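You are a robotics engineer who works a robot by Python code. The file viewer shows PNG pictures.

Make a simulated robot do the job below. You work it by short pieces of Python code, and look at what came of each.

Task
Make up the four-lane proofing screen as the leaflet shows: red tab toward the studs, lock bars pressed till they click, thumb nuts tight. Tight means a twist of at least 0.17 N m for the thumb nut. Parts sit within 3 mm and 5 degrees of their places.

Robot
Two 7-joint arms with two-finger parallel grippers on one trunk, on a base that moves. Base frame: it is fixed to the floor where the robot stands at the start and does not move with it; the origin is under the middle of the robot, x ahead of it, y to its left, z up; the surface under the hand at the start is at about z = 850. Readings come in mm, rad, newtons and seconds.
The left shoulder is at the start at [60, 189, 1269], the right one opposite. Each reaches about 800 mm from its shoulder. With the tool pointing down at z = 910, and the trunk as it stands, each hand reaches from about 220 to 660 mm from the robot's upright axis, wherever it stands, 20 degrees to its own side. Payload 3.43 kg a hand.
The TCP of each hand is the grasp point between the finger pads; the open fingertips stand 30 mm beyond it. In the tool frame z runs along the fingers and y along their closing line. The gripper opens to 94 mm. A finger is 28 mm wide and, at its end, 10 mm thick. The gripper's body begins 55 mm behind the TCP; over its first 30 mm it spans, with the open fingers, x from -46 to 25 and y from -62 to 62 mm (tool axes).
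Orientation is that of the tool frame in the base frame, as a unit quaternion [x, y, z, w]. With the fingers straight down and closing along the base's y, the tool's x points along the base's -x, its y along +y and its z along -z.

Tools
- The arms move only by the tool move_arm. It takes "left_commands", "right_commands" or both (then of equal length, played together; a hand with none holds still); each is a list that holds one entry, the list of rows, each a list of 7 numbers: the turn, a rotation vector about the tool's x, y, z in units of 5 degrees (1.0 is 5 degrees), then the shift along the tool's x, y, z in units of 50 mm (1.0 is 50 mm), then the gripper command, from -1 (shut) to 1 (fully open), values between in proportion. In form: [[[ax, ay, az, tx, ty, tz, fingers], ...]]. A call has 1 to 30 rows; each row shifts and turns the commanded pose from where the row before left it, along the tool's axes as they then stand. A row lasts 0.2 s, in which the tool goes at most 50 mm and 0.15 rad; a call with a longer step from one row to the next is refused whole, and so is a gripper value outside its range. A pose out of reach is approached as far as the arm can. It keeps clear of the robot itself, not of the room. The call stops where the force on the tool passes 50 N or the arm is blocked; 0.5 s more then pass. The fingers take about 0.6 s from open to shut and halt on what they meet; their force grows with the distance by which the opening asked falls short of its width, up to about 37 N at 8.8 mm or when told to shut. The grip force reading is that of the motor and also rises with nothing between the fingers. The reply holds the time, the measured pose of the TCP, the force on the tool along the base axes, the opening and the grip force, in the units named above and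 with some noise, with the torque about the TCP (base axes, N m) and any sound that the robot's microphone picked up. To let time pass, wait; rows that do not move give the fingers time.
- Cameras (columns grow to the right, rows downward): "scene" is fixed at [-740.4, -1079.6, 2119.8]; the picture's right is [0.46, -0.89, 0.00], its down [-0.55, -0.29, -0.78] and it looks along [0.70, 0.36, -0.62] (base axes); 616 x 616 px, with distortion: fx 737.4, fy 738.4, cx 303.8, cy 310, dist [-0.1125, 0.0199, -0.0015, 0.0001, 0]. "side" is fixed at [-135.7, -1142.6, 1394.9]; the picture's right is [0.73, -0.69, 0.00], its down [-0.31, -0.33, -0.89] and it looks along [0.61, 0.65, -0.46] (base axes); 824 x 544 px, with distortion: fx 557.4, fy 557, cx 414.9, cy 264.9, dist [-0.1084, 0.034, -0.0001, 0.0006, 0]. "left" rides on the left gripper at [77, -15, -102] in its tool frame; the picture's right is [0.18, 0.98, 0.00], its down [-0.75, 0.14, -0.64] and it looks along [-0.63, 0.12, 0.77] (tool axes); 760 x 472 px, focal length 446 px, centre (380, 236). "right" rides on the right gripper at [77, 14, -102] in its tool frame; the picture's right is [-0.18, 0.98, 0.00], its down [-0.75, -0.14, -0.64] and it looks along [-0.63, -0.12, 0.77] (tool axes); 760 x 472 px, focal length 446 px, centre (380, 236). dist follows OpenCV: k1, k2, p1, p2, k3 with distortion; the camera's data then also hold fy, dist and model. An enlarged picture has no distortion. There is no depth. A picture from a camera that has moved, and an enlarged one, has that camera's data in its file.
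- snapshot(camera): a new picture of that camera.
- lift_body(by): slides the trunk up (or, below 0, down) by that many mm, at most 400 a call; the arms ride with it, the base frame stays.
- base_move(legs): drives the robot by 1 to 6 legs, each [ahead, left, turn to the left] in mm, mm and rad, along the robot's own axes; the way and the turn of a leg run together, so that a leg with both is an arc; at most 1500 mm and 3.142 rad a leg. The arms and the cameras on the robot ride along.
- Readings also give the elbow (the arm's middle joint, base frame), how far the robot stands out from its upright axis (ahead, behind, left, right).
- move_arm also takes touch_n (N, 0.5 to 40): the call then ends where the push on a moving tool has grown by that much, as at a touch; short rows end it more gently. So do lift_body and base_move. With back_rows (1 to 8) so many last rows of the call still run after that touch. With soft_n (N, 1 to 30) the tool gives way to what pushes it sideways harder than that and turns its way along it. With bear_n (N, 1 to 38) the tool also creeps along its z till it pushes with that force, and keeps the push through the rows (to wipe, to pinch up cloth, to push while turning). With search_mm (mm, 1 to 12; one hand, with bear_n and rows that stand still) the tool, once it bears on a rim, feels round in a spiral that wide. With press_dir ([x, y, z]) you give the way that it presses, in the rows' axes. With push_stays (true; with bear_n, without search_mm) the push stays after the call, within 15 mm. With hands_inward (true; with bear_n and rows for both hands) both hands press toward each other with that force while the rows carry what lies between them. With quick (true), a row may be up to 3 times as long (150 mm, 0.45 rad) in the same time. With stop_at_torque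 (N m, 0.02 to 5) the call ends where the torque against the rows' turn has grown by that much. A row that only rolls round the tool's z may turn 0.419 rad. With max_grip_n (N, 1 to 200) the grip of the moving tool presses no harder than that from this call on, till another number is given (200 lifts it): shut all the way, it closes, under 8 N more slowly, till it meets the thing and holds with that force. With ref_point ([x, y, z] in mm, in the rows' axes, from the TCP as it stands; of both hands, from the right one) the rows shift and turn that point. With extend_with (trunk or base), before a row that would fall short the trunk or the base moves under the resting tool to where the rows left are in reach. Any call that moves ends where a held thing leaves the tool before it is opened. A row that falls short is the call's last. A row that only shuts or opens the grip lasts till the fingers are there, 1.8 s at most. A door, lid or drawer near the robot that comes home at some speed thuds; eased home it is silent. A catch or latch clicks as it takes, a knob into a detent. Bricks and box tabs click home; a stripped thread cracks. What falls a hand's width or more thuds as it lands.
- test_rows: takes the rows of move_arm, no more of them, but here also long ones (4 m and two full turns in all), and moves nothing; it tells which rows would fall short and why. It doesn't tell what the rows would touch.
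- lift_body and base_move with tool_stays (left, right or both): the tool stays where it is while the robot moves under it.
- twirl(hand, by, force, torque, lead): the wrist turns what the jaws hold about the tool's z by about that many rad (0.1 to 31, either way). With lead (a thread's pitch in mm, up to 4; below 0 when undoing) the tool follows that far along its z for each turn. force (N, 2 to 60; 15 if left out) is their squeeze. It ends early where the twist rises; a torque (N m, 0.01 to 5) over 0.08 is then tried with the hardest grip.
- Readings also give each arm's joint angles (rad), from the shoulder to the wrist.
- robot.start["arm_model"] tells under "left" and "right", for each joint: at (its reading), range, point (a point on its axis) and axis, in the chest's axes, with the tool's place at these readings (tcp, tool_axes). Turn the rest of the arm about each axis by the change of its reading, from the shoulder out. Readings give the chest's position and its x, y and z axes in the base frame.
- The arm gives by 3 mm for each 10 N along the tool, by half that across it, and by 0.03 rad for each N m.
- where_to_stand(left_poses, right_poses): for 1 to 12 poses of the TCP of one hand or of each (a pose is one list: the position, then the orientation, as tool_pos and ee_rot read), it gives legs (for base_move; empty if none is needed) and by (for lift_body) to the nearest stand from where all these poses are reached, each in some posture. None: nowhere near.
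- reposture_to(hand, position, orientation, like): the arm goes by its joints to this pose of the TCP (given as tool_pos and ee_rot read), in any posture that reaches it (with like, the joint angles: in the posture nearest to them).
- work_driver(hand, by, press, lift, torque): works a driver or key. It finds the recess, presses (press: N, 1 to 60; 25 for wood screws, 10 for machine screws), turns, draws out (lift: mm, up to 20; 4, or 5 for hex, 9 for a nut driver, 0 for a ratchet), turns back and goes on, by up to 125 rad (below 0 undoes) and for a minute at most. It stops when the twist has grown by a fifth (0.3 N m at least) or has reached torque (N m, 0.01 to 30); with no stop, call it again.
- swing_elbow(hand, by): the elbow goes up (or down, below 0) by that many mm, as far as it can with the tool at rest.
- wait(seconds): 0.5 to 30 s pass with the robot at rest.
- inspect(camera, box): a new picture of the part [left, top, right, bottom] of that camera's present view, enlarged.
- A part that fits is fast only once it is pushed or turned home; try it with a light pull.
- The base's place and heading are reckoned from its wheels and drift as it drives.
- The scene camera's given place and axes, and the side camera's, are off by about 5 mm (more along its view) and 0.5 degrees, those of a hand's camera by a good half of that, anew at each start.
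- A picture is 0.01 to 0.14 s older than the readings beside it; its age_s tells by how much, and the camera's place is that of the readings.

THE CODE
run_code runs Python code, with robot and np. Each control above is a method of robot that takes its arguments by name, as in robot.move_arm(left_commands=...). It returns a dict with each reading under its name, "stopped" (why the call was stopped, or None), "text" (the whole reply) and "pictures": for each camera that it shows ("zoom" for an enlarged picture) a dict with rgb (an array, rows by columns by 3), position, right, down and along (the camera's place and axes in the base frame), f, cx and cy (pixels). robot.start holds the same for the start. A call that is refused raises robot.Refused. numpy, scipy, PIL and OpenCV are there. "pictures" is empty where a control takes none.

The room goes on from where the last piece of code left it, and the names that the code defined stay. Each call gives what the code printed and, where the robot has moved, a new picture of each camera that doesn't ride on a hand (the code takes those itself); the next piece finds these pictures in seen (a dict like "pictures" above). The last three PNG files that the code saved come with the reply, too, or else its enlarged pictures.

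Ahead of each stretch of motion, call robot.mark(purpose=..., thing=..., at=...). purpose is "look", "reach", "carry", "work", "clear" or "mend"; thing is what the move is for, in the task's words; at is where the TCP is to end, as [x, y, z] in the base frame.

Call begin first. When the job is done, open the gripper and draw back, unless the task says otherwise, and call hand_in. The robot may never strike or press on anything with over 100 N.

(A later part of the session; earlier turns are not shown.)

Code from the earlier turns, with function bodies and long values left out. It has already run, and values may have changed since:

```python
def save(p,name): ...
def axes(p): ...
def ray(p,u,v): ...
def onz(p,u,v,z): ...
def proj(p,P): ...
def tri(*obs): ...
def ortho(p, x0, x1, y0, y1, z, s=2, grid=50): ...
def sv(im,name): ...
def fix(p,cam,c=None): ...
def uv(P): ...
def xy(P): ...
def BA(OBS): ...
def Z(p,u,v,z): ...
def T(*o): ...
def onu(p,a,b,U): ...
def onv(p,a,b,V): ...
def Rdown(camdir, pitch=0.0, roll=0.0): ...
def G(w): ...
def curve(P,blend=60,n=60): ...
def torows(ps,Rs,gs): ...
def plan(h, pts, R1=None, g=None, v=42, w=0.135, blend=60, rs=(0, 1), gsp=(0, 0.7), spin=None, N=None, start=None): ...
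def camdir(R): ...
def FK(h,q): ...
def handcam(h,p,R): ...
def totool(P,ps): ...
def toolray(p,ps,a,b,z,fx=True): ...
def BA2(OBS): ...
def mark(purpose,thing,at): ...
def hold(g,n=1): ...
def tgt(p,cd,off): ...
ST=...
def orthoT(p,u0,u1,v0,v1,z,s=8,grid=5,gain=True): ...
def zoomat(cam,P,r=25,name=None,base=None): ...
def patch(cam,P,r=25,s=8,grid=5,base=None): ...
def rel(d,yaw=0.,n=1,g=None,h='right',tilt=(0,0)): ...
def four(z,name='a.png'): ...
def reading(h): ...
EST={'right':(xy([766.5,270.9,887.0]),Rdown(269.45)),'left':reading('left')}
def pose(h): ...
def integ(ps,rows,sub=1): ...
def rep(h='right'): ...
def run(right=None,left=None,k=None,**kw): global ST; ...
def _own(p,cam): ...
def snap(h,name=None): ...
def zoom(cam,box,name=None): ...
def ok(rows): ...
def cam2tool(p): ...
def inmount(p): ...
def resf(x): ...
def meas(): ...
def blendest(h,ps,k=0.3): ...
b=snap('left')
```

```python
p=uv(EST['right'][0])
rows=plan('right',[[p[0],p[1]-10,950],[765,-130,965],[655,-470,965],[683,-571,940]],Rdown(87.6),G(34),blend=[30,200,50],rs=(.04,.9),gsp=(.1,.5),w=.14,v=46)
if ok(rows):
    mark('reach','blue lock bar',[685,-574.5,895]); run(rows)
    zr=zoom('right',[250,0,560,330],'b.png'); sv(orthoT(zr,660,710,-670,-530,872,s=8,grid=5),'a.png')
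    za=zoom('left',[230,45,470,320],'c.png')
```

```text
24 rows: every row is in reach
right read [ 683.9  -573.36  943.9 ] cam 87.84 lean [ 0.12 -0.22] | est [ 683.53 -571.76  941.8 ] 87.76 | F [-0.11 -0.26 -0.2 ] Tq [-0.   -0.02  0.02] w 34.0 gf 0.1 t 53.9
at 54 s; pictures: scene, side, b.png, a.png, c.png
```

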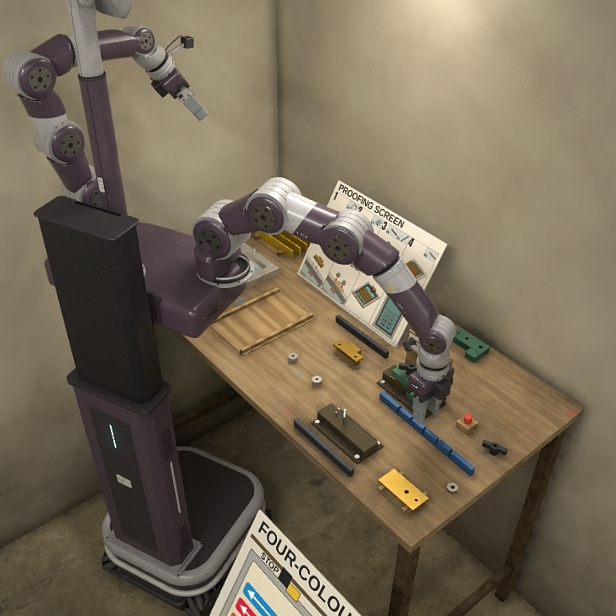

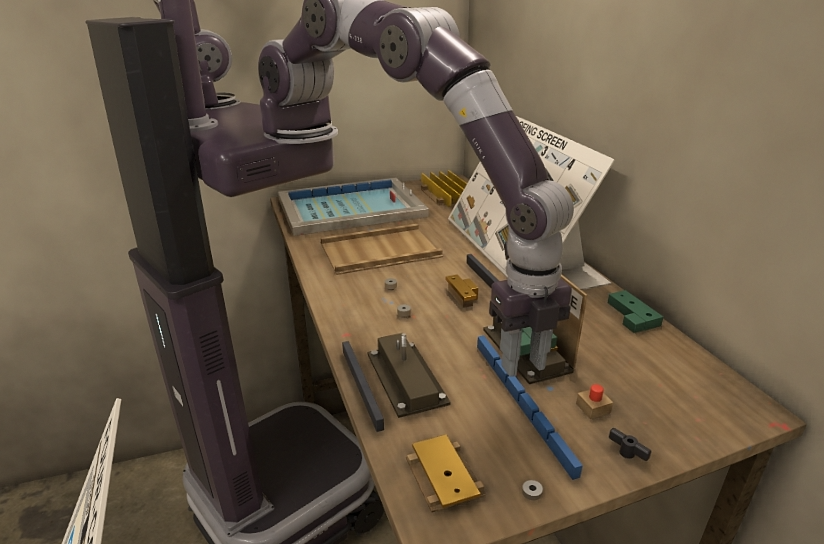

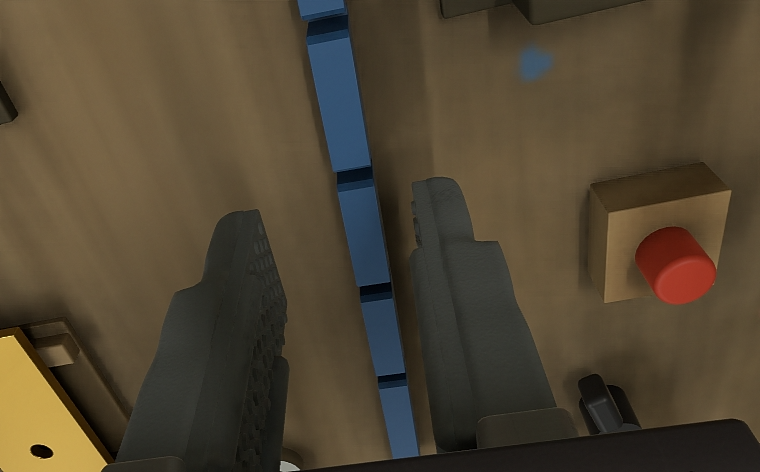

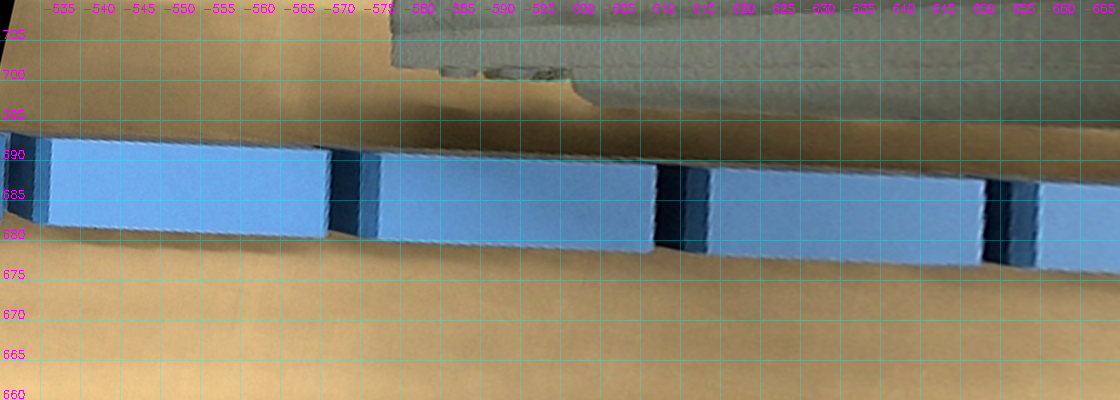

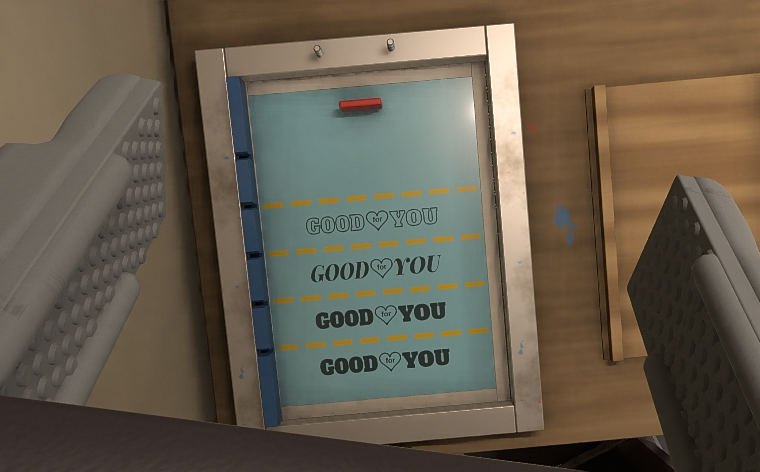

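```python
run(plan('right',[[685.4,-575.3,891.6]],Rdown(87.6),G(22),v=25))
zr=zoom('right',[280,40,500,330]); sv(orthoT(zr,660,710,-640,-525,uv(EST['right'][0])[2]-23.5,s=8,grid=5),'a.png')
run(hold(-1))
zs=zoom('side',[470,330,570,410],'b.png'); zr=zoom('right',[280,40,500,330],'c.png')
```

```text
right read [ 684.69 -575.74  891.8 ] cam 87.52 lean [0.07 0.09] | est [ 685.36 -575.32  891.53] 87.55 | F [ 0.2  -0.46 -0.5 ] Tq [ 0.01 -0.02  0.03] w 21.6 gf 0.1 t 55.2
right read [ 684.28 -575.8   891.8 ] cam 87.52 lean [0.07 0.09] | est [ 685.36 -575.32  891.53] 87.55 | F [-0.42 -1.05  0.2 ] Tq [ 0.01 -0.01  0.01] w 10.6 gf 36.9 t 55.8
at 56 s; pictures: scene, side, a.png, b.png, c.png
```

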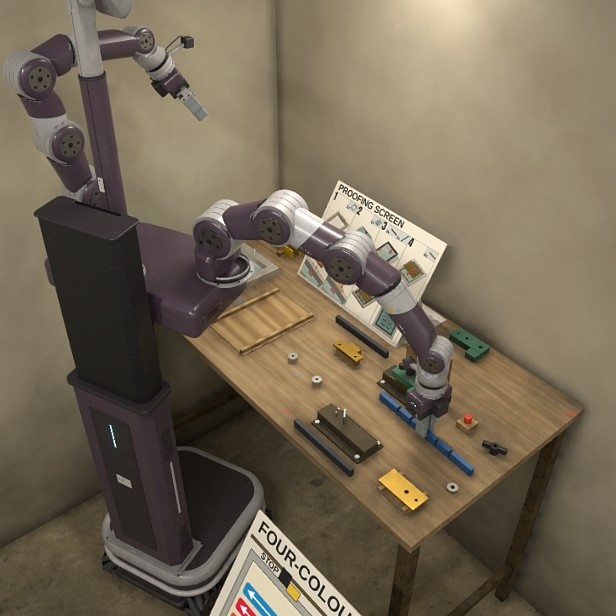

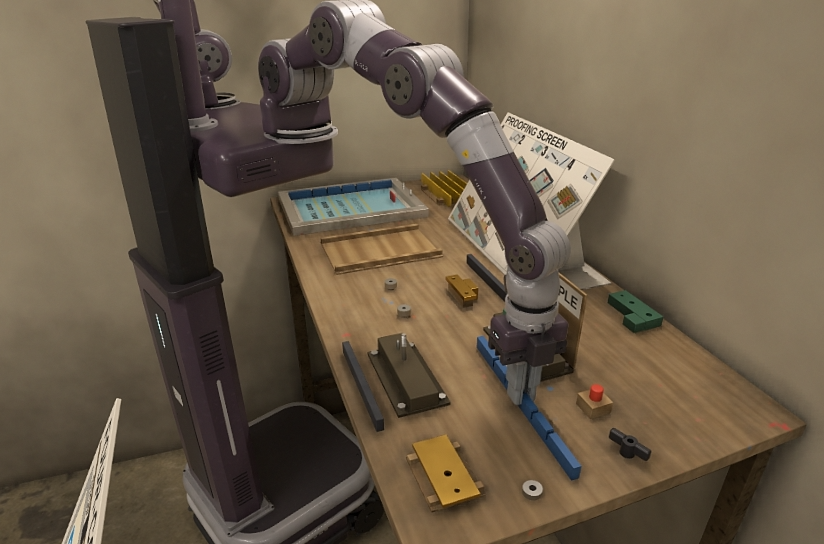

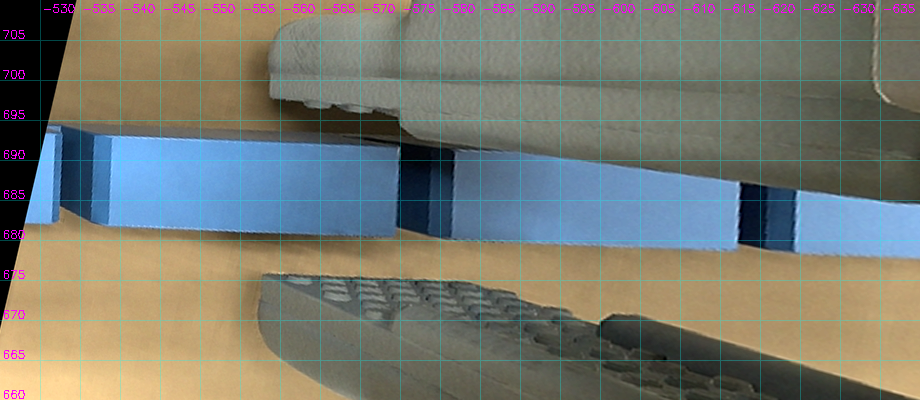

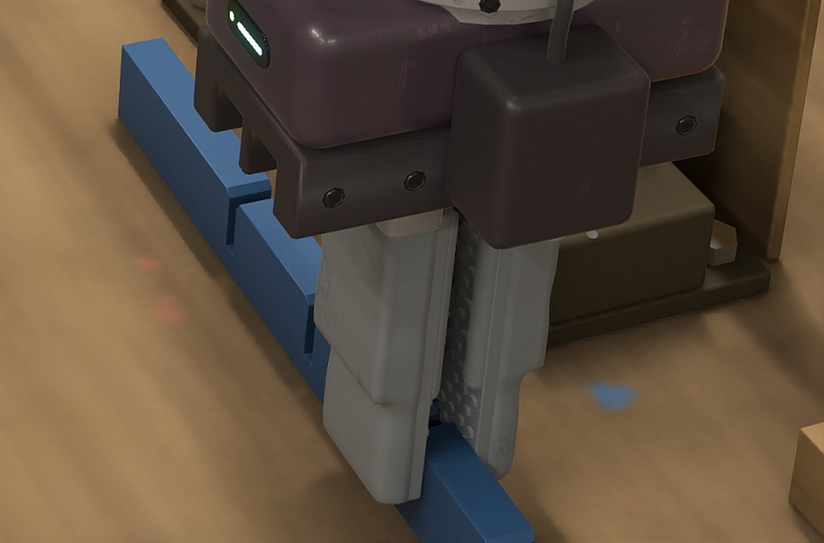

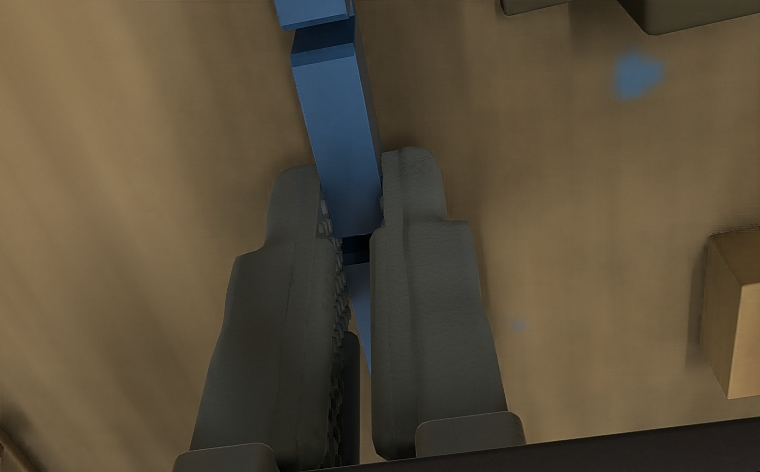

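```python
rows=plan('right',[[684,-572,960],[650,-440,965],[745,-130,960],[650,145,945],[649,170,922]],Rdown(179.75),blend=[35,50,180,25],rs=(.35,.96),w=.14,v=44)
if ok(rows):
    mark('carry','blue lock bar',[647,168,905]); run(rows)
    zc=zoom('side',[270,160,440,245],'b.png'); zr=zoom('right',[220,0,560,330],'c.png')
    b=snap('left'); sv(np.vstack([patch('left',[795,165,873],30,base=b),patch('left',[505,165,873],30,base=b)]),'a.png'); print(uv(fix(b,'left')['position']))
```

```text
21 rows: every row is in reach
right read [652.31 167.49 919.4 ] cam 179.93 lean [0.11 0.02] | est [650.33 168.9  920.92] 179.77 | F [ 0.51  0.33 -0.4 ] Tq [0.02 0.01 0.01] w 10.6 gf 36.6 t 61.2
[ 637.46  233.35 1534.07]
at 61 s; pictures: scene, side, b.png, c.png, a.png
```

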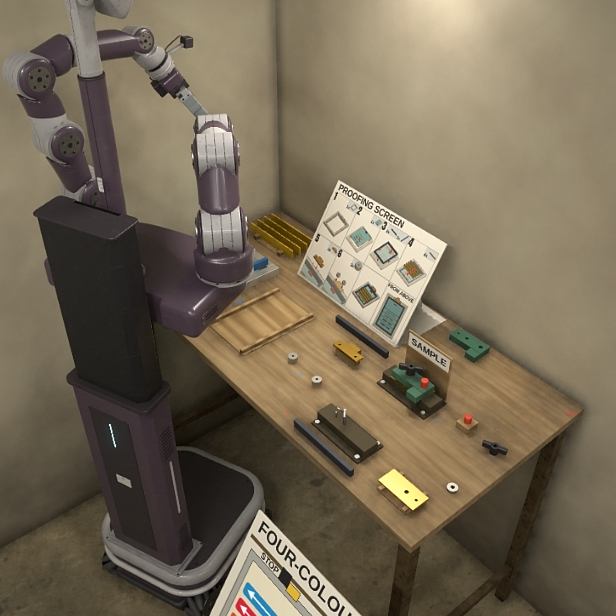

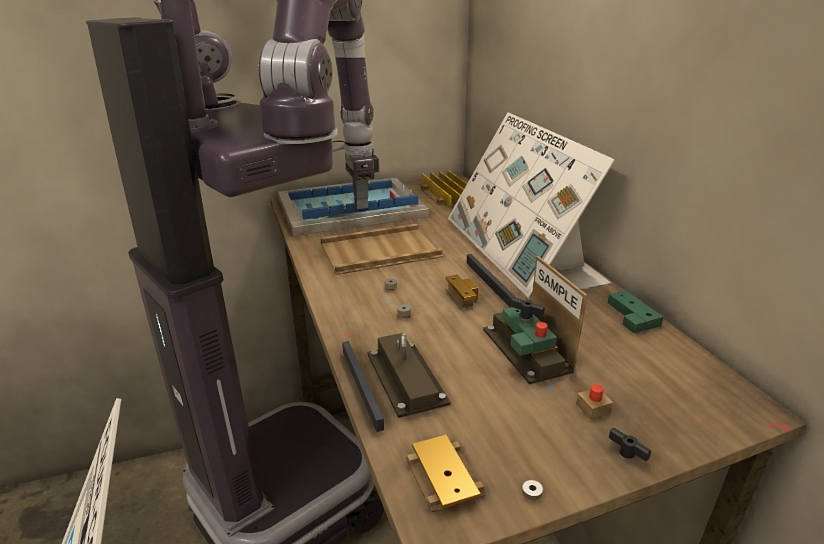

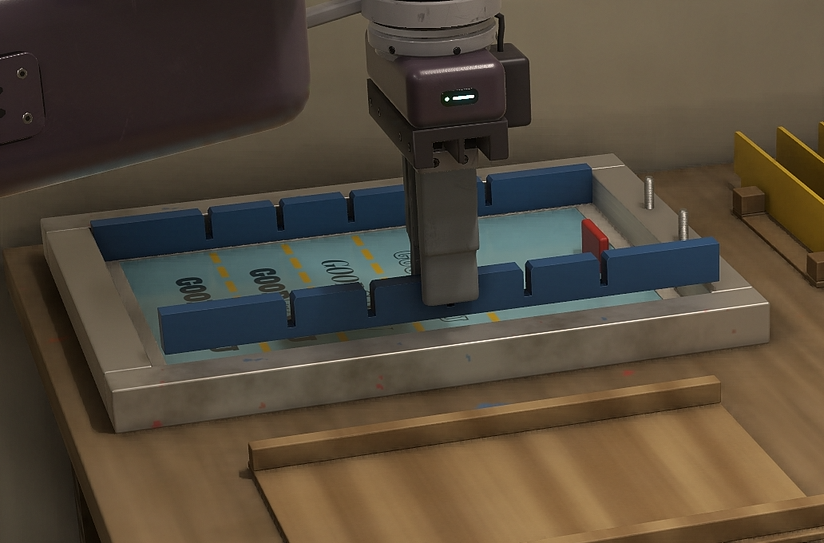

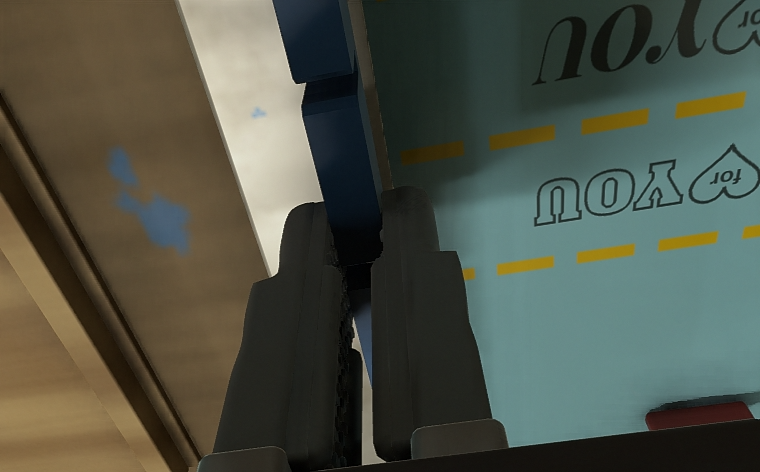

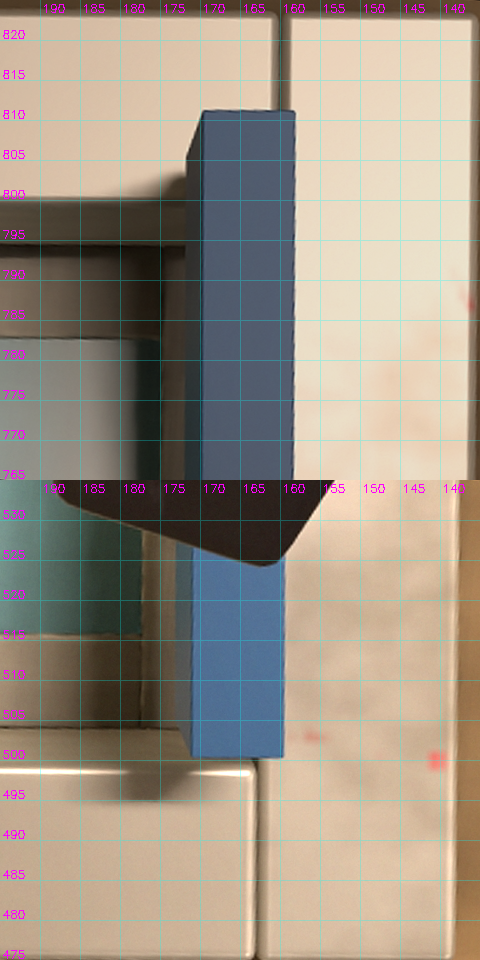

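```python
run(rel([-5.5,1.5,-5],-0.3,2)+hold(-1,1),touch_n=3)
b=snap('left'); sv(np.vstack([patch('left',[795,165,873],30,base=b),patch('left',[505,165,873],30,base=b)]),'a.png'); print(uv(fix(b,'left')['position']))
```

```text
right read [644.64 169.45 917.4 ] cam 179.93 lean [0.11 0.02] | est [644.81 170.2  916.27] 179.55 | F [-0.07 -0.35 -0.3 ] Tq [-0.04 -0.02  0.01] w 10.6 gf 37.4 t 62.0
[ 637.35  233.63 1534.07]
at 62 s; pictures: scene, side, a.png
```

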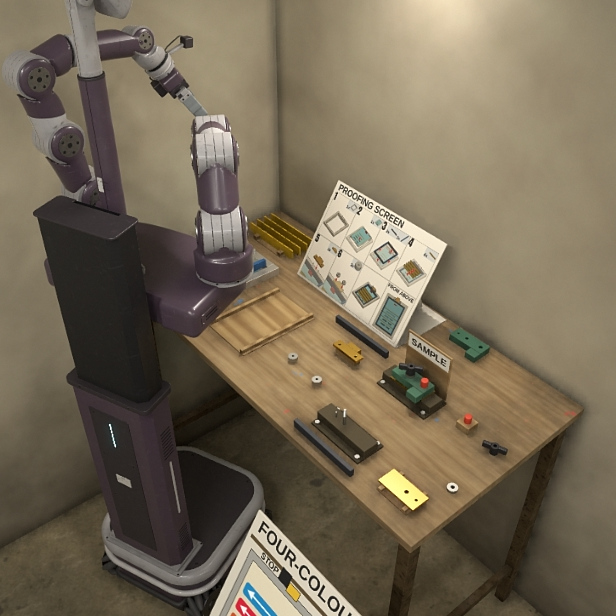

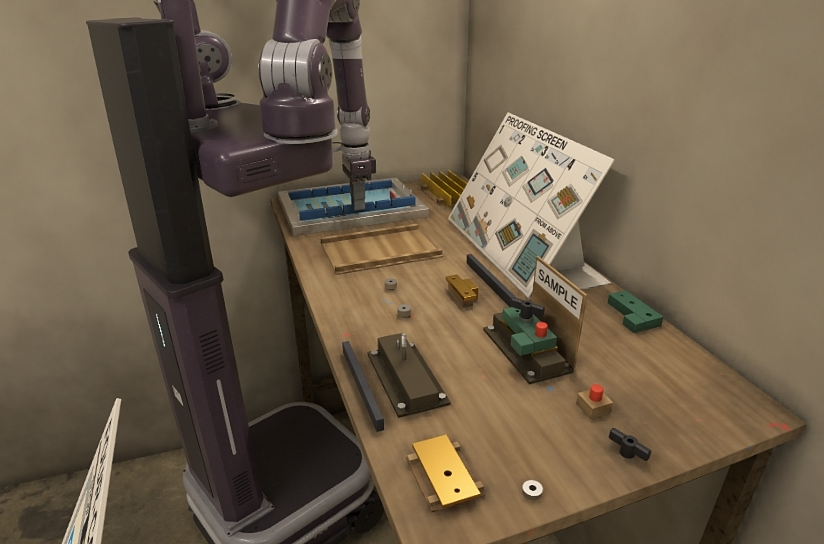

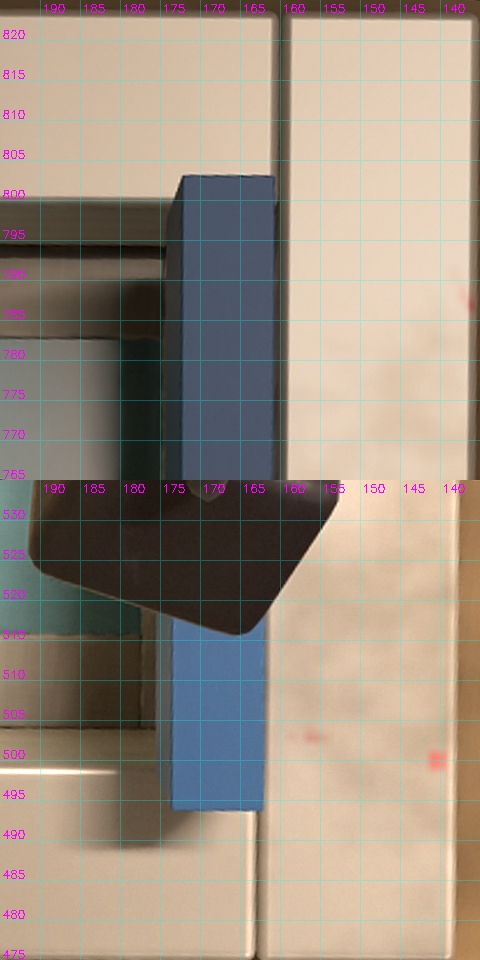

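```python
run(rel([1.4,0,-2],-0.25,1)+rel([0,0,-5],0,3)+rel([0,-2.6,-5],0,3)+rel([0,0,-2],0,2),touch_n=4)
b=snap('left'); sv(np.vstack([patch('left',[795,165,873],30,base=b),patch('left',[505,165,873],30,base=b)]),'a.png')
zc=zoom('side',[285,170,435,245],'b.png')
```

```text
right read [644.89 169.88 904.3 ] cam 179.23 lean [0. 0.] | est [645.91 168.47 905.05] 179.29 | F [ 1.25 -0.12 -1.  ] Tq [-0.01 -0.02 -0.02] w 10.6 gf 37.4 t 64.6
    stopped in row 9 (right hand): the force on the tool changed by as much as was asked; the commanded pose now lies on the row's line, as far along as the tool got
at 65 s; pictures: scene, side, a.png, b.png
```

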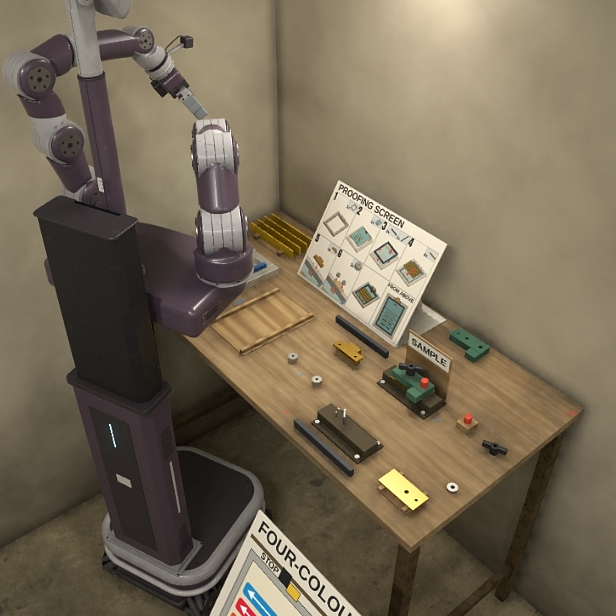

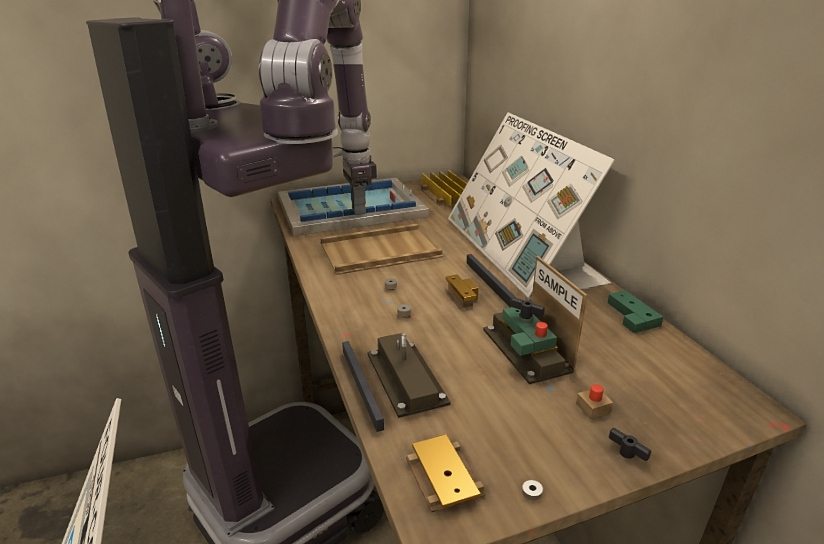

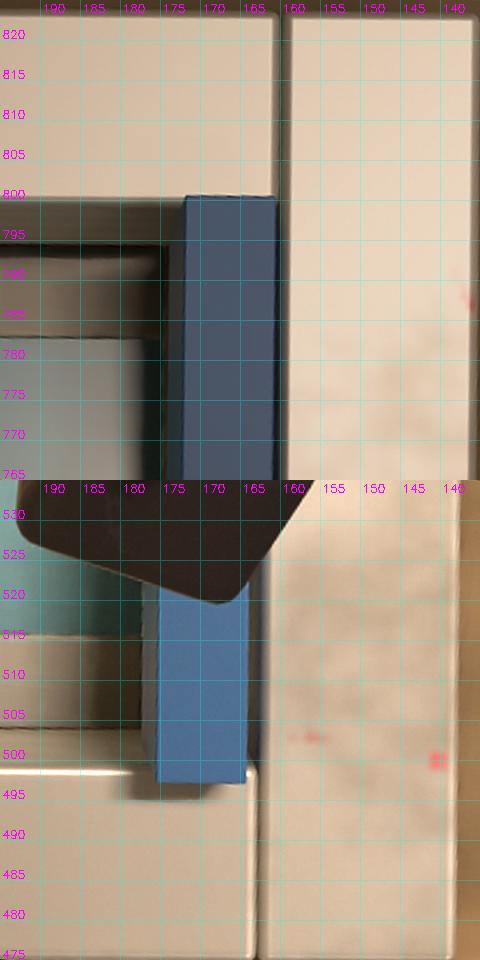

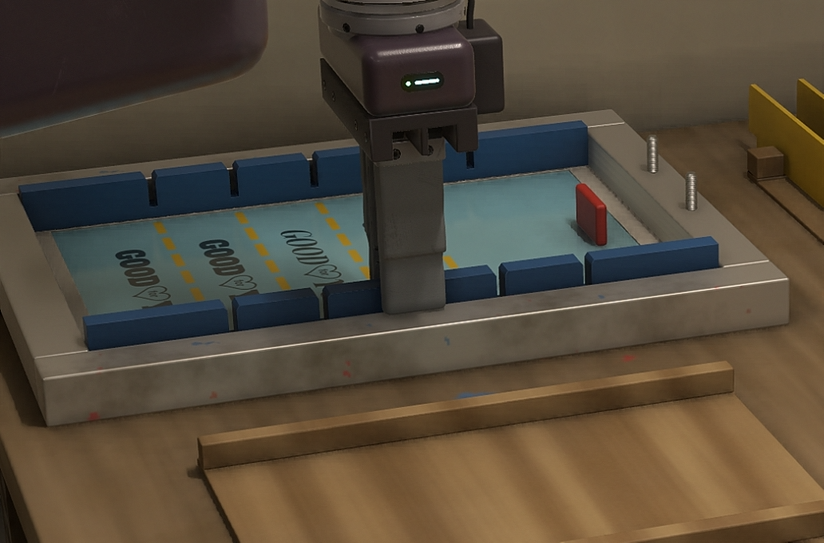

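```python
run(rel([0.3,-1.9,0.3],0.05,1)+hold(-1,2))
b=snap('left'); sv(np.vstack([patch('left',[795,165,873],30,base=b),patch('left',[505,165,873],30,base=b)]),'a.png')
```

```text
right read [646.68 167.71 904.9 ] cam 179.35 lean [0. 0.] | est [646.21 166.57 905.35] 179.34 | F [-1.25  0.12 -0.8 ] Tq [ 0.02 -0.06  0.08] w 10.6 gf 37.5 t 65.2
at 65 s; pictures: scene, side, a.png
```

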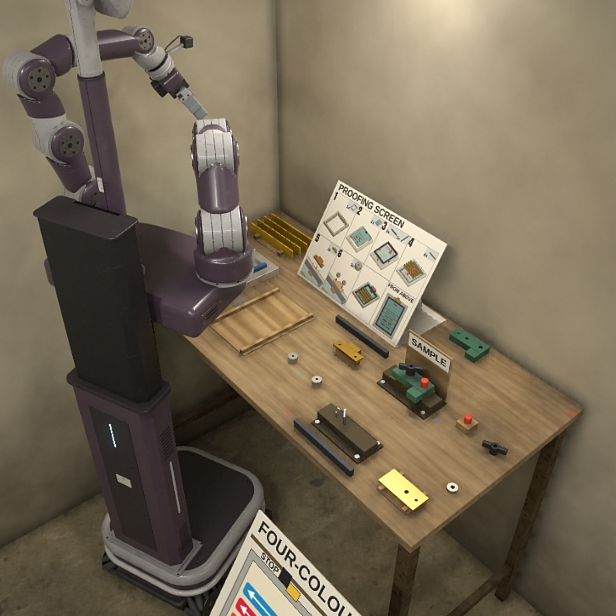

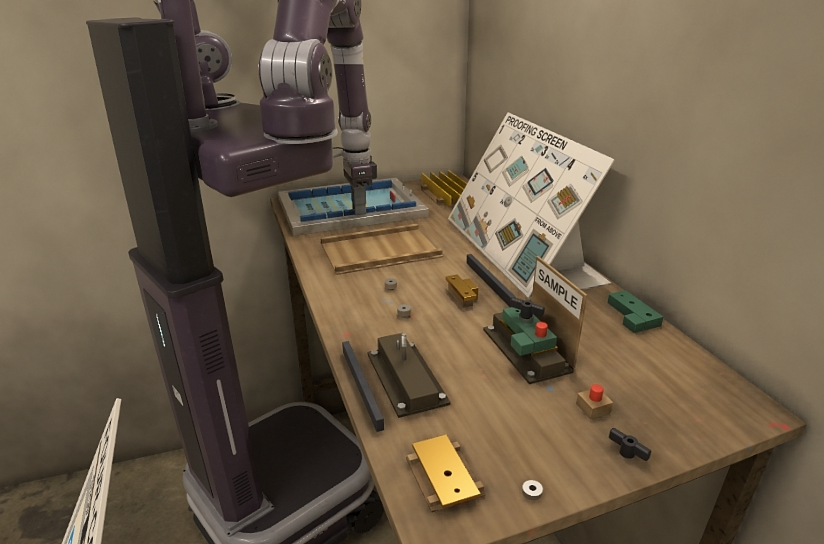

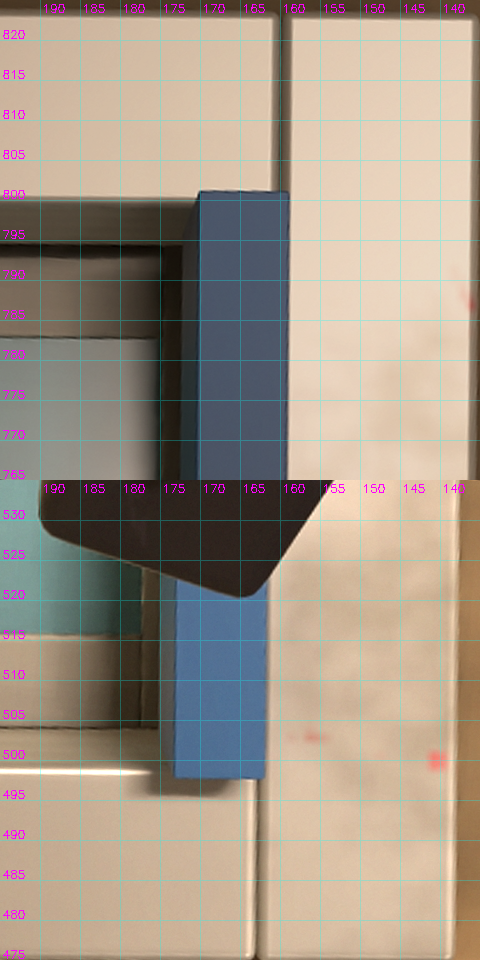

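```python
run(hold(G(16),1))
mark('work','blue lock bar',[646,167.5,905])
run(rel([0,0.9,7.5],0,1)+hold(-1,1))
b=snap('left'); sv(np.vstack([patch('left',[795,165,873],30,base=b),patch('left',[505,165,873],30,base=b)]),'a.png')
zc=zoom('side',[285,170,435,245],'b.png')
```

```text
right read [646.36 167.68 905.3 ] cam 179.35 lean [0. 0.] | est [646.21 166.57 905.35] 179.34 | F [-0.88  0.28 -0.7 ] Tq [0.04 0.05 0.04] w 15.6 gf 0.1 t 65.8
right read [646.07 165.82 912.7 ] cam 179.35 lean [-0.11 -0.02] | est [646.02 167.27 912.76] 179.33 | F [0.23 0.75 0.7 ] Tq [-0.01  0.04  0.01] w 0.0 gf 25.2 t 66.5
at 67 s; pictures: scene, side, a.png, b.png
```

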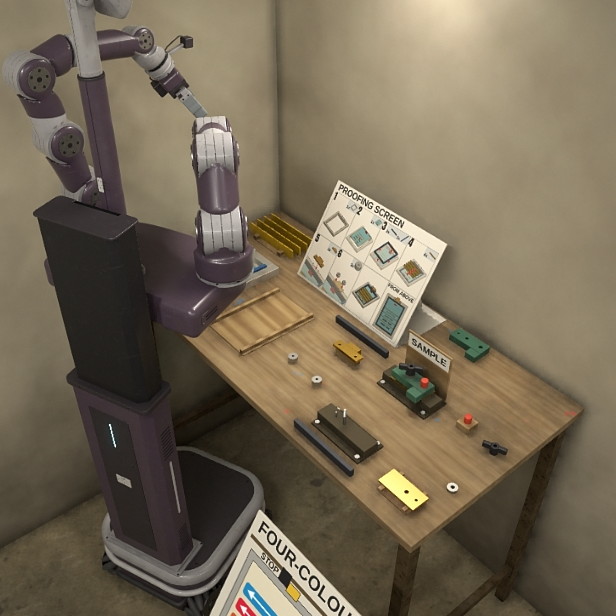

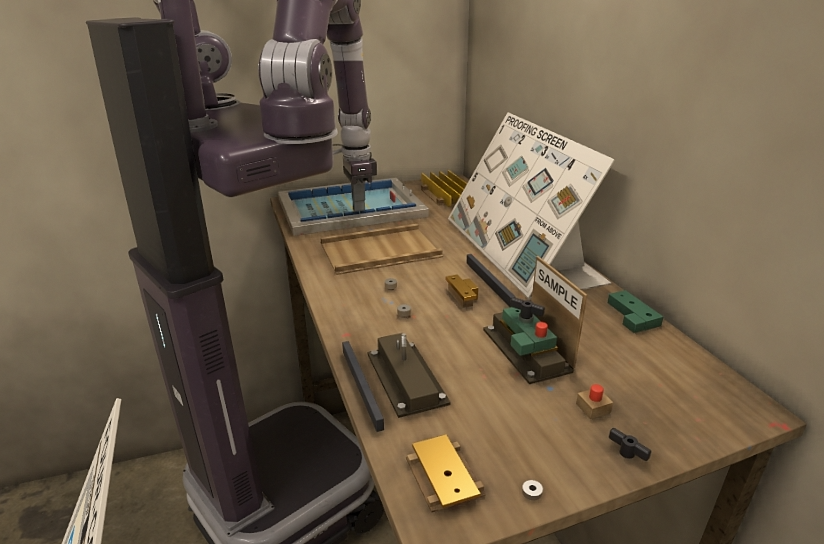

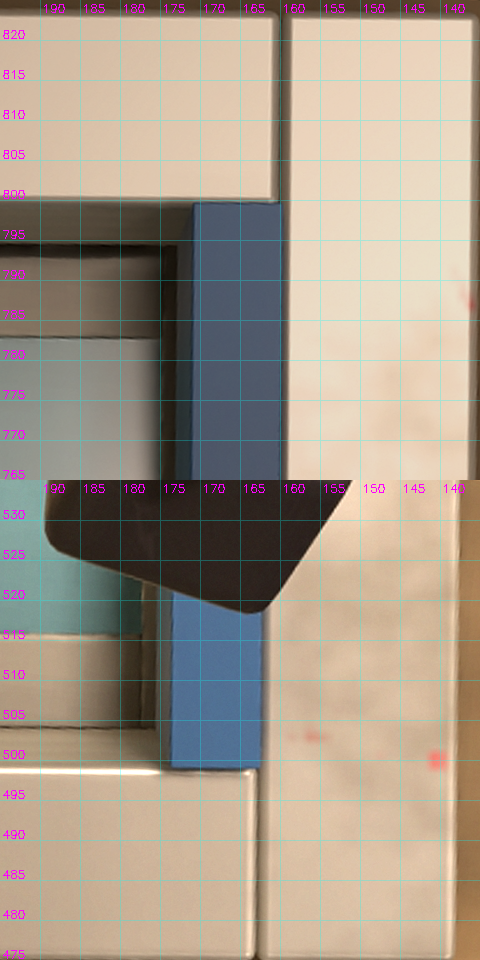

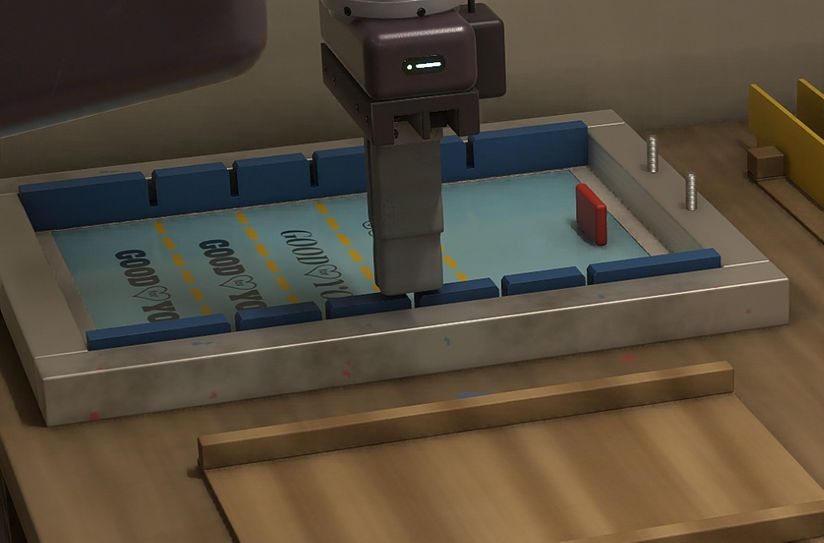

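```python
run(rel([0,0,-4],0,1)+rel([0,0,-9],0,6),touch_n=17)
if 'heard' in ST['text']:
    p=uv(EST['right'][0])
    rows=plan('right',[[p[0]+3,p[1]-5,950],[790,-120,955],[804,-235,938]],Rdown(270),G(30),blend=[30,100],rs=(.06,.95),gsp=(.1,.5),w=.14,v=46)
    if ok(rows):
        mark('reach','black lock bar',[804,-235,894]); run(rows)
        zr=snap('right','b.png'); zs=zoom('side',[455,220,565,320],'a.png'); zt=zoom('scene',[325,290,405,370],'c.png')
```

```text
right read [646.27 168.41 907.6 ] cam 179.35 lean [-0.09 -0.13] | est [646.05 167.66 907.63] 179.33 | F [ 1.14 -0.38  2.5 ] Tq [0.02 0.04 0.01] w 0.0 gf 24.9 t 68.3
    heard: snap | stopped in row 7 (right hand): the force on the tool changed by as much as was asked; the commanded pose now lies on the row's line, as far along as the tool got
15 rows: every row is in reach
right read [ 805.33 -234.47  938.5 ] cam 270.16 lean [-0.13  0.22] | est [ 804.75 -234.95  938.37] 270.03 | F [ 0.2  -0.46  0.2 ] Tq [ 0.02 -0.01  0.  ] w 30.4 gf 0.0 t 72.5
at 73 s; pictures: scene, side, b.png, a.png, c.png
```

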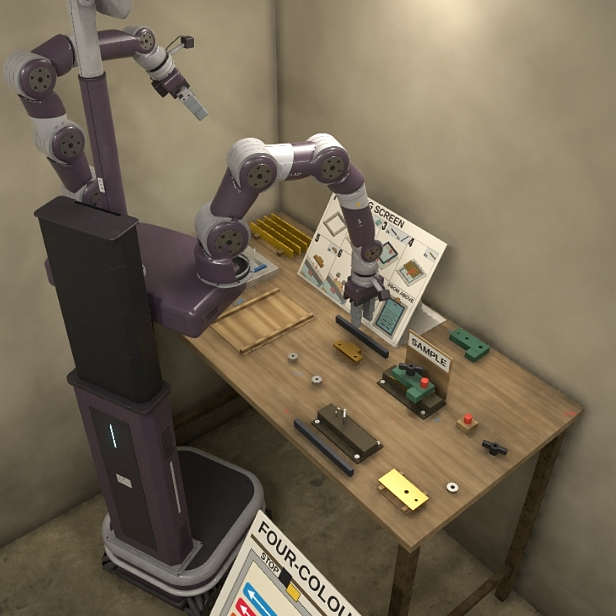

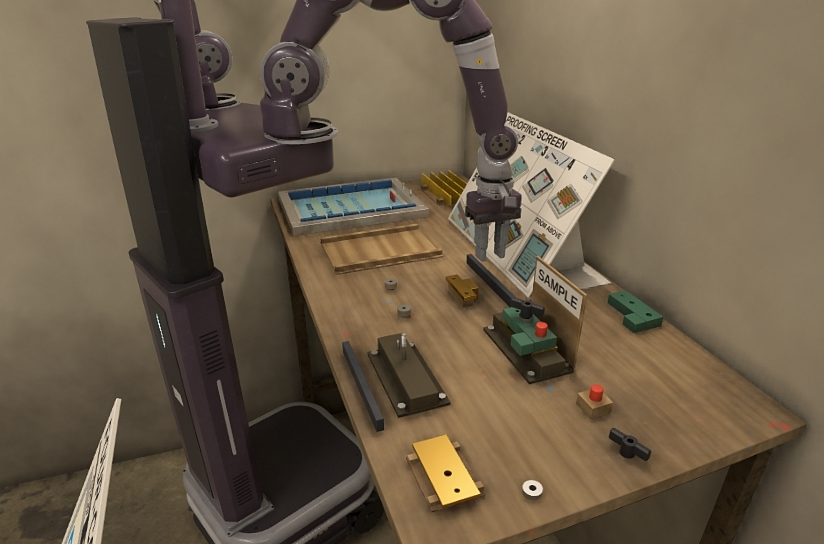

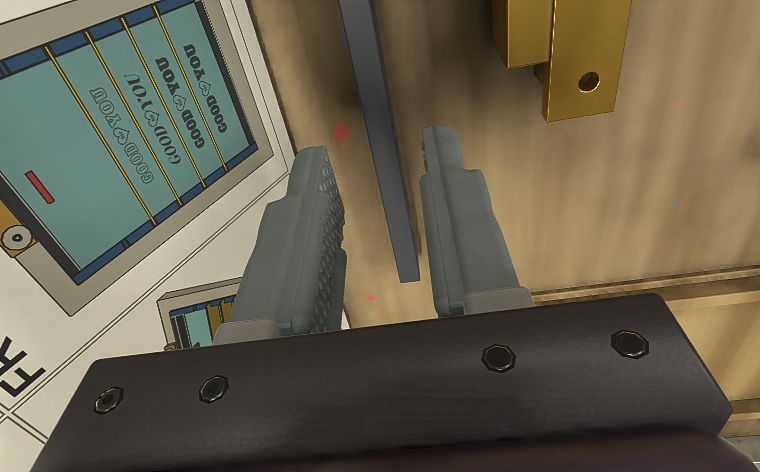

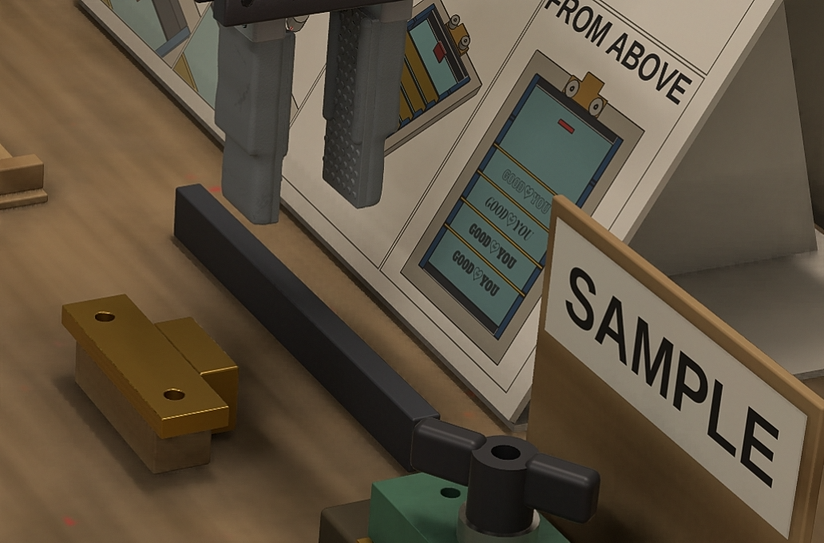

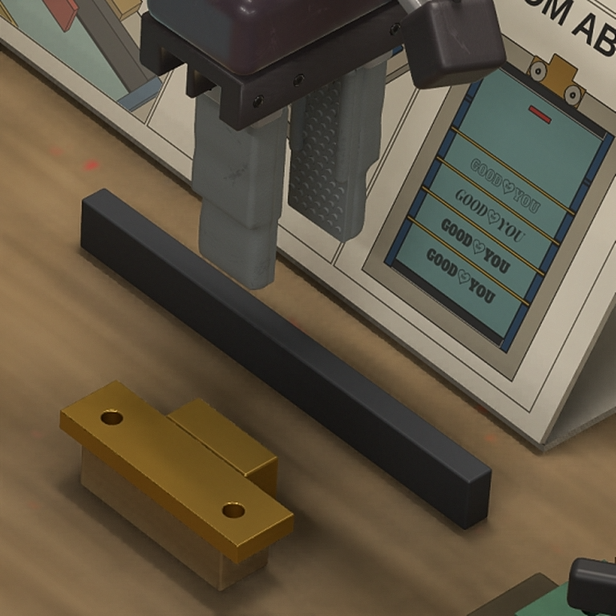

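```python
a,e=T((zs,279,221),(zt,274,281)); b,e2=T((zs,356,208),(zt,342,242)); tcp=(a+b)/2+[0,13.8,30]; print(a,e,b,e2,tcp)
k=[T((zs,175,188),(zt,81,200)),T((zs,200,183),(zt,104,188)),T((zs,440,415),(zt,492,471))]; print(k, Z(zt,469,484,k[2][0][2]))
zr=zoom('right',[280,0,500,330]); sv(orthoT(zr,785,825,-280,-125,871,s=7,grid=5),'a.png')
zoom('right',[0,0,300,330],'b.png'); zoom('right',[470,0,650,140],'c.png')
```

```text
[ 787.7  -245.48  907.96] [0.23, 0.23] [ 819.75 -244.6   907.38] [0.05, 0.05] [ 803.73 -231.24  937.67]
[(array([ 799.03, -136.54,  869.35]), [0.0, 0.0]), (array([ 809.67, -136.94,  869.79]), [0.19, 0.19]), (array([ 808.79, -331.44,  869.7 ]), [0.16, 0.16])] [ 798.11 -331.28  869.7 ]
at 73 s; pictures: a.png, b.png, c.png
```

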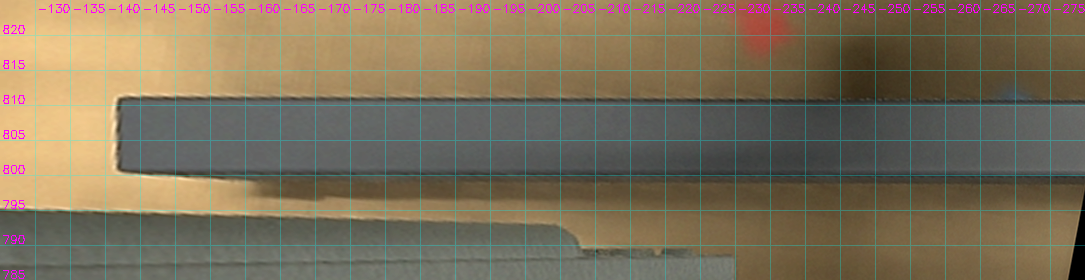

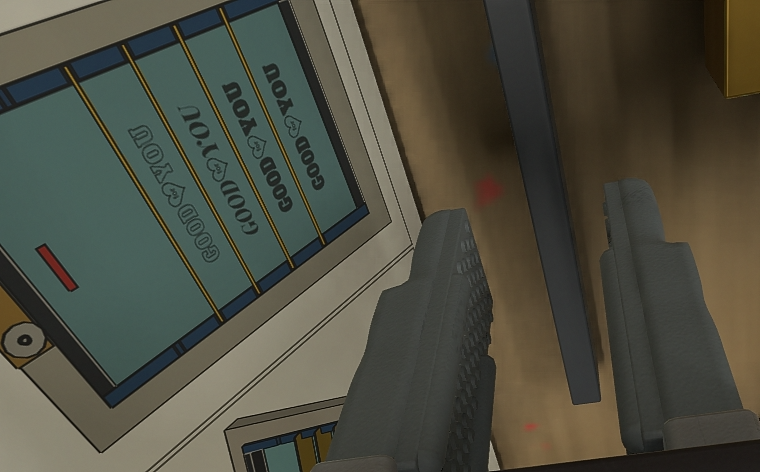

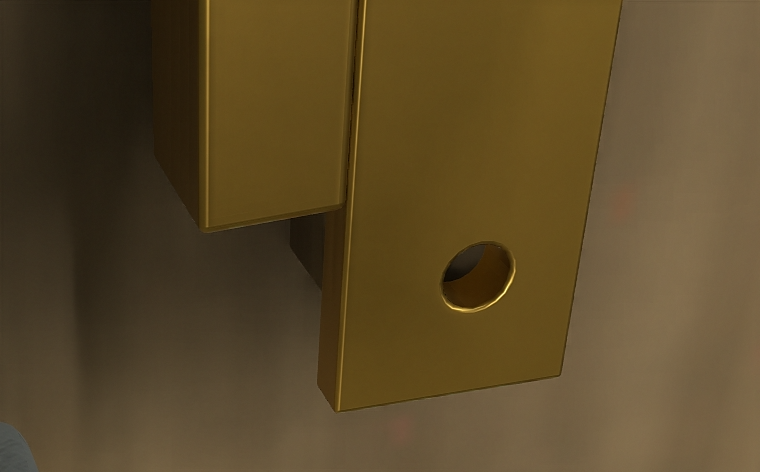

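```python
run(plan('right',[[805.3,-235.4,893.3]],Rdown(269.8),G(22),v=25))
run(hold(-1))
zr=zoom('right',[280,0,500,330],'c.png')
rows=plan('right',[[805,-234,950],[790,235,948],[787.5,270.5,922]],Rdown(269.5),blend=[40,30],w=.14,v=44)
if 9.5<ST['right_width']<12 and ok(rows):
    mark('carry','black lock bar',[790,270.5,905]); run(rows)
    zc=zoom('side',[350,160,450,230],'b.png'); zr=zoom('right',[200,0,560,350],'c.png')
    b=snap('left'); sv(np.hstack([patch('left',[790,365,876],30,base=b),patch('left',[790,175,876],30,base=b)]),'a.png'); print(uv(fix(b,'left')['position']))
```

```text
right read [ 803.88 -234.11  894.1 ] cam 269.59 lean [-0.19  0.13] | est [ 804.89 -235.1   893.52] 269.74 | F [ 0.18 -0.68  0.2 ] Tq [-0.01 -0.    0.01] w 21.6 gf 0.1 t 73.9
right read [ 803.84 -234.02  894.3 ] cam 269.59 lean [-0.19  0.13] | est [ 804.89 -235.1   893.52] 269.74 | F [ 0.08 -0.95  0.5 ] Tq [-0.02  0.03  0.01] w 9.8 gf 37.1 t 74.5
15 rows: every row is in reach
right read [786.68 271.68 921.3 ] cam 269.59 lean [-0.03  0.16] | est [786.79 271.01 921.61] 269.52 | F [-0.81  1.39 -1.2 ] Tq [ 0.06 -0.02 -0.04] w 9.8 gf 37.0 t 78.6
[ 637.71  233.78 1532.57]
at 79 s; pictures: scene, side, b.png, c.png, a.png
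```

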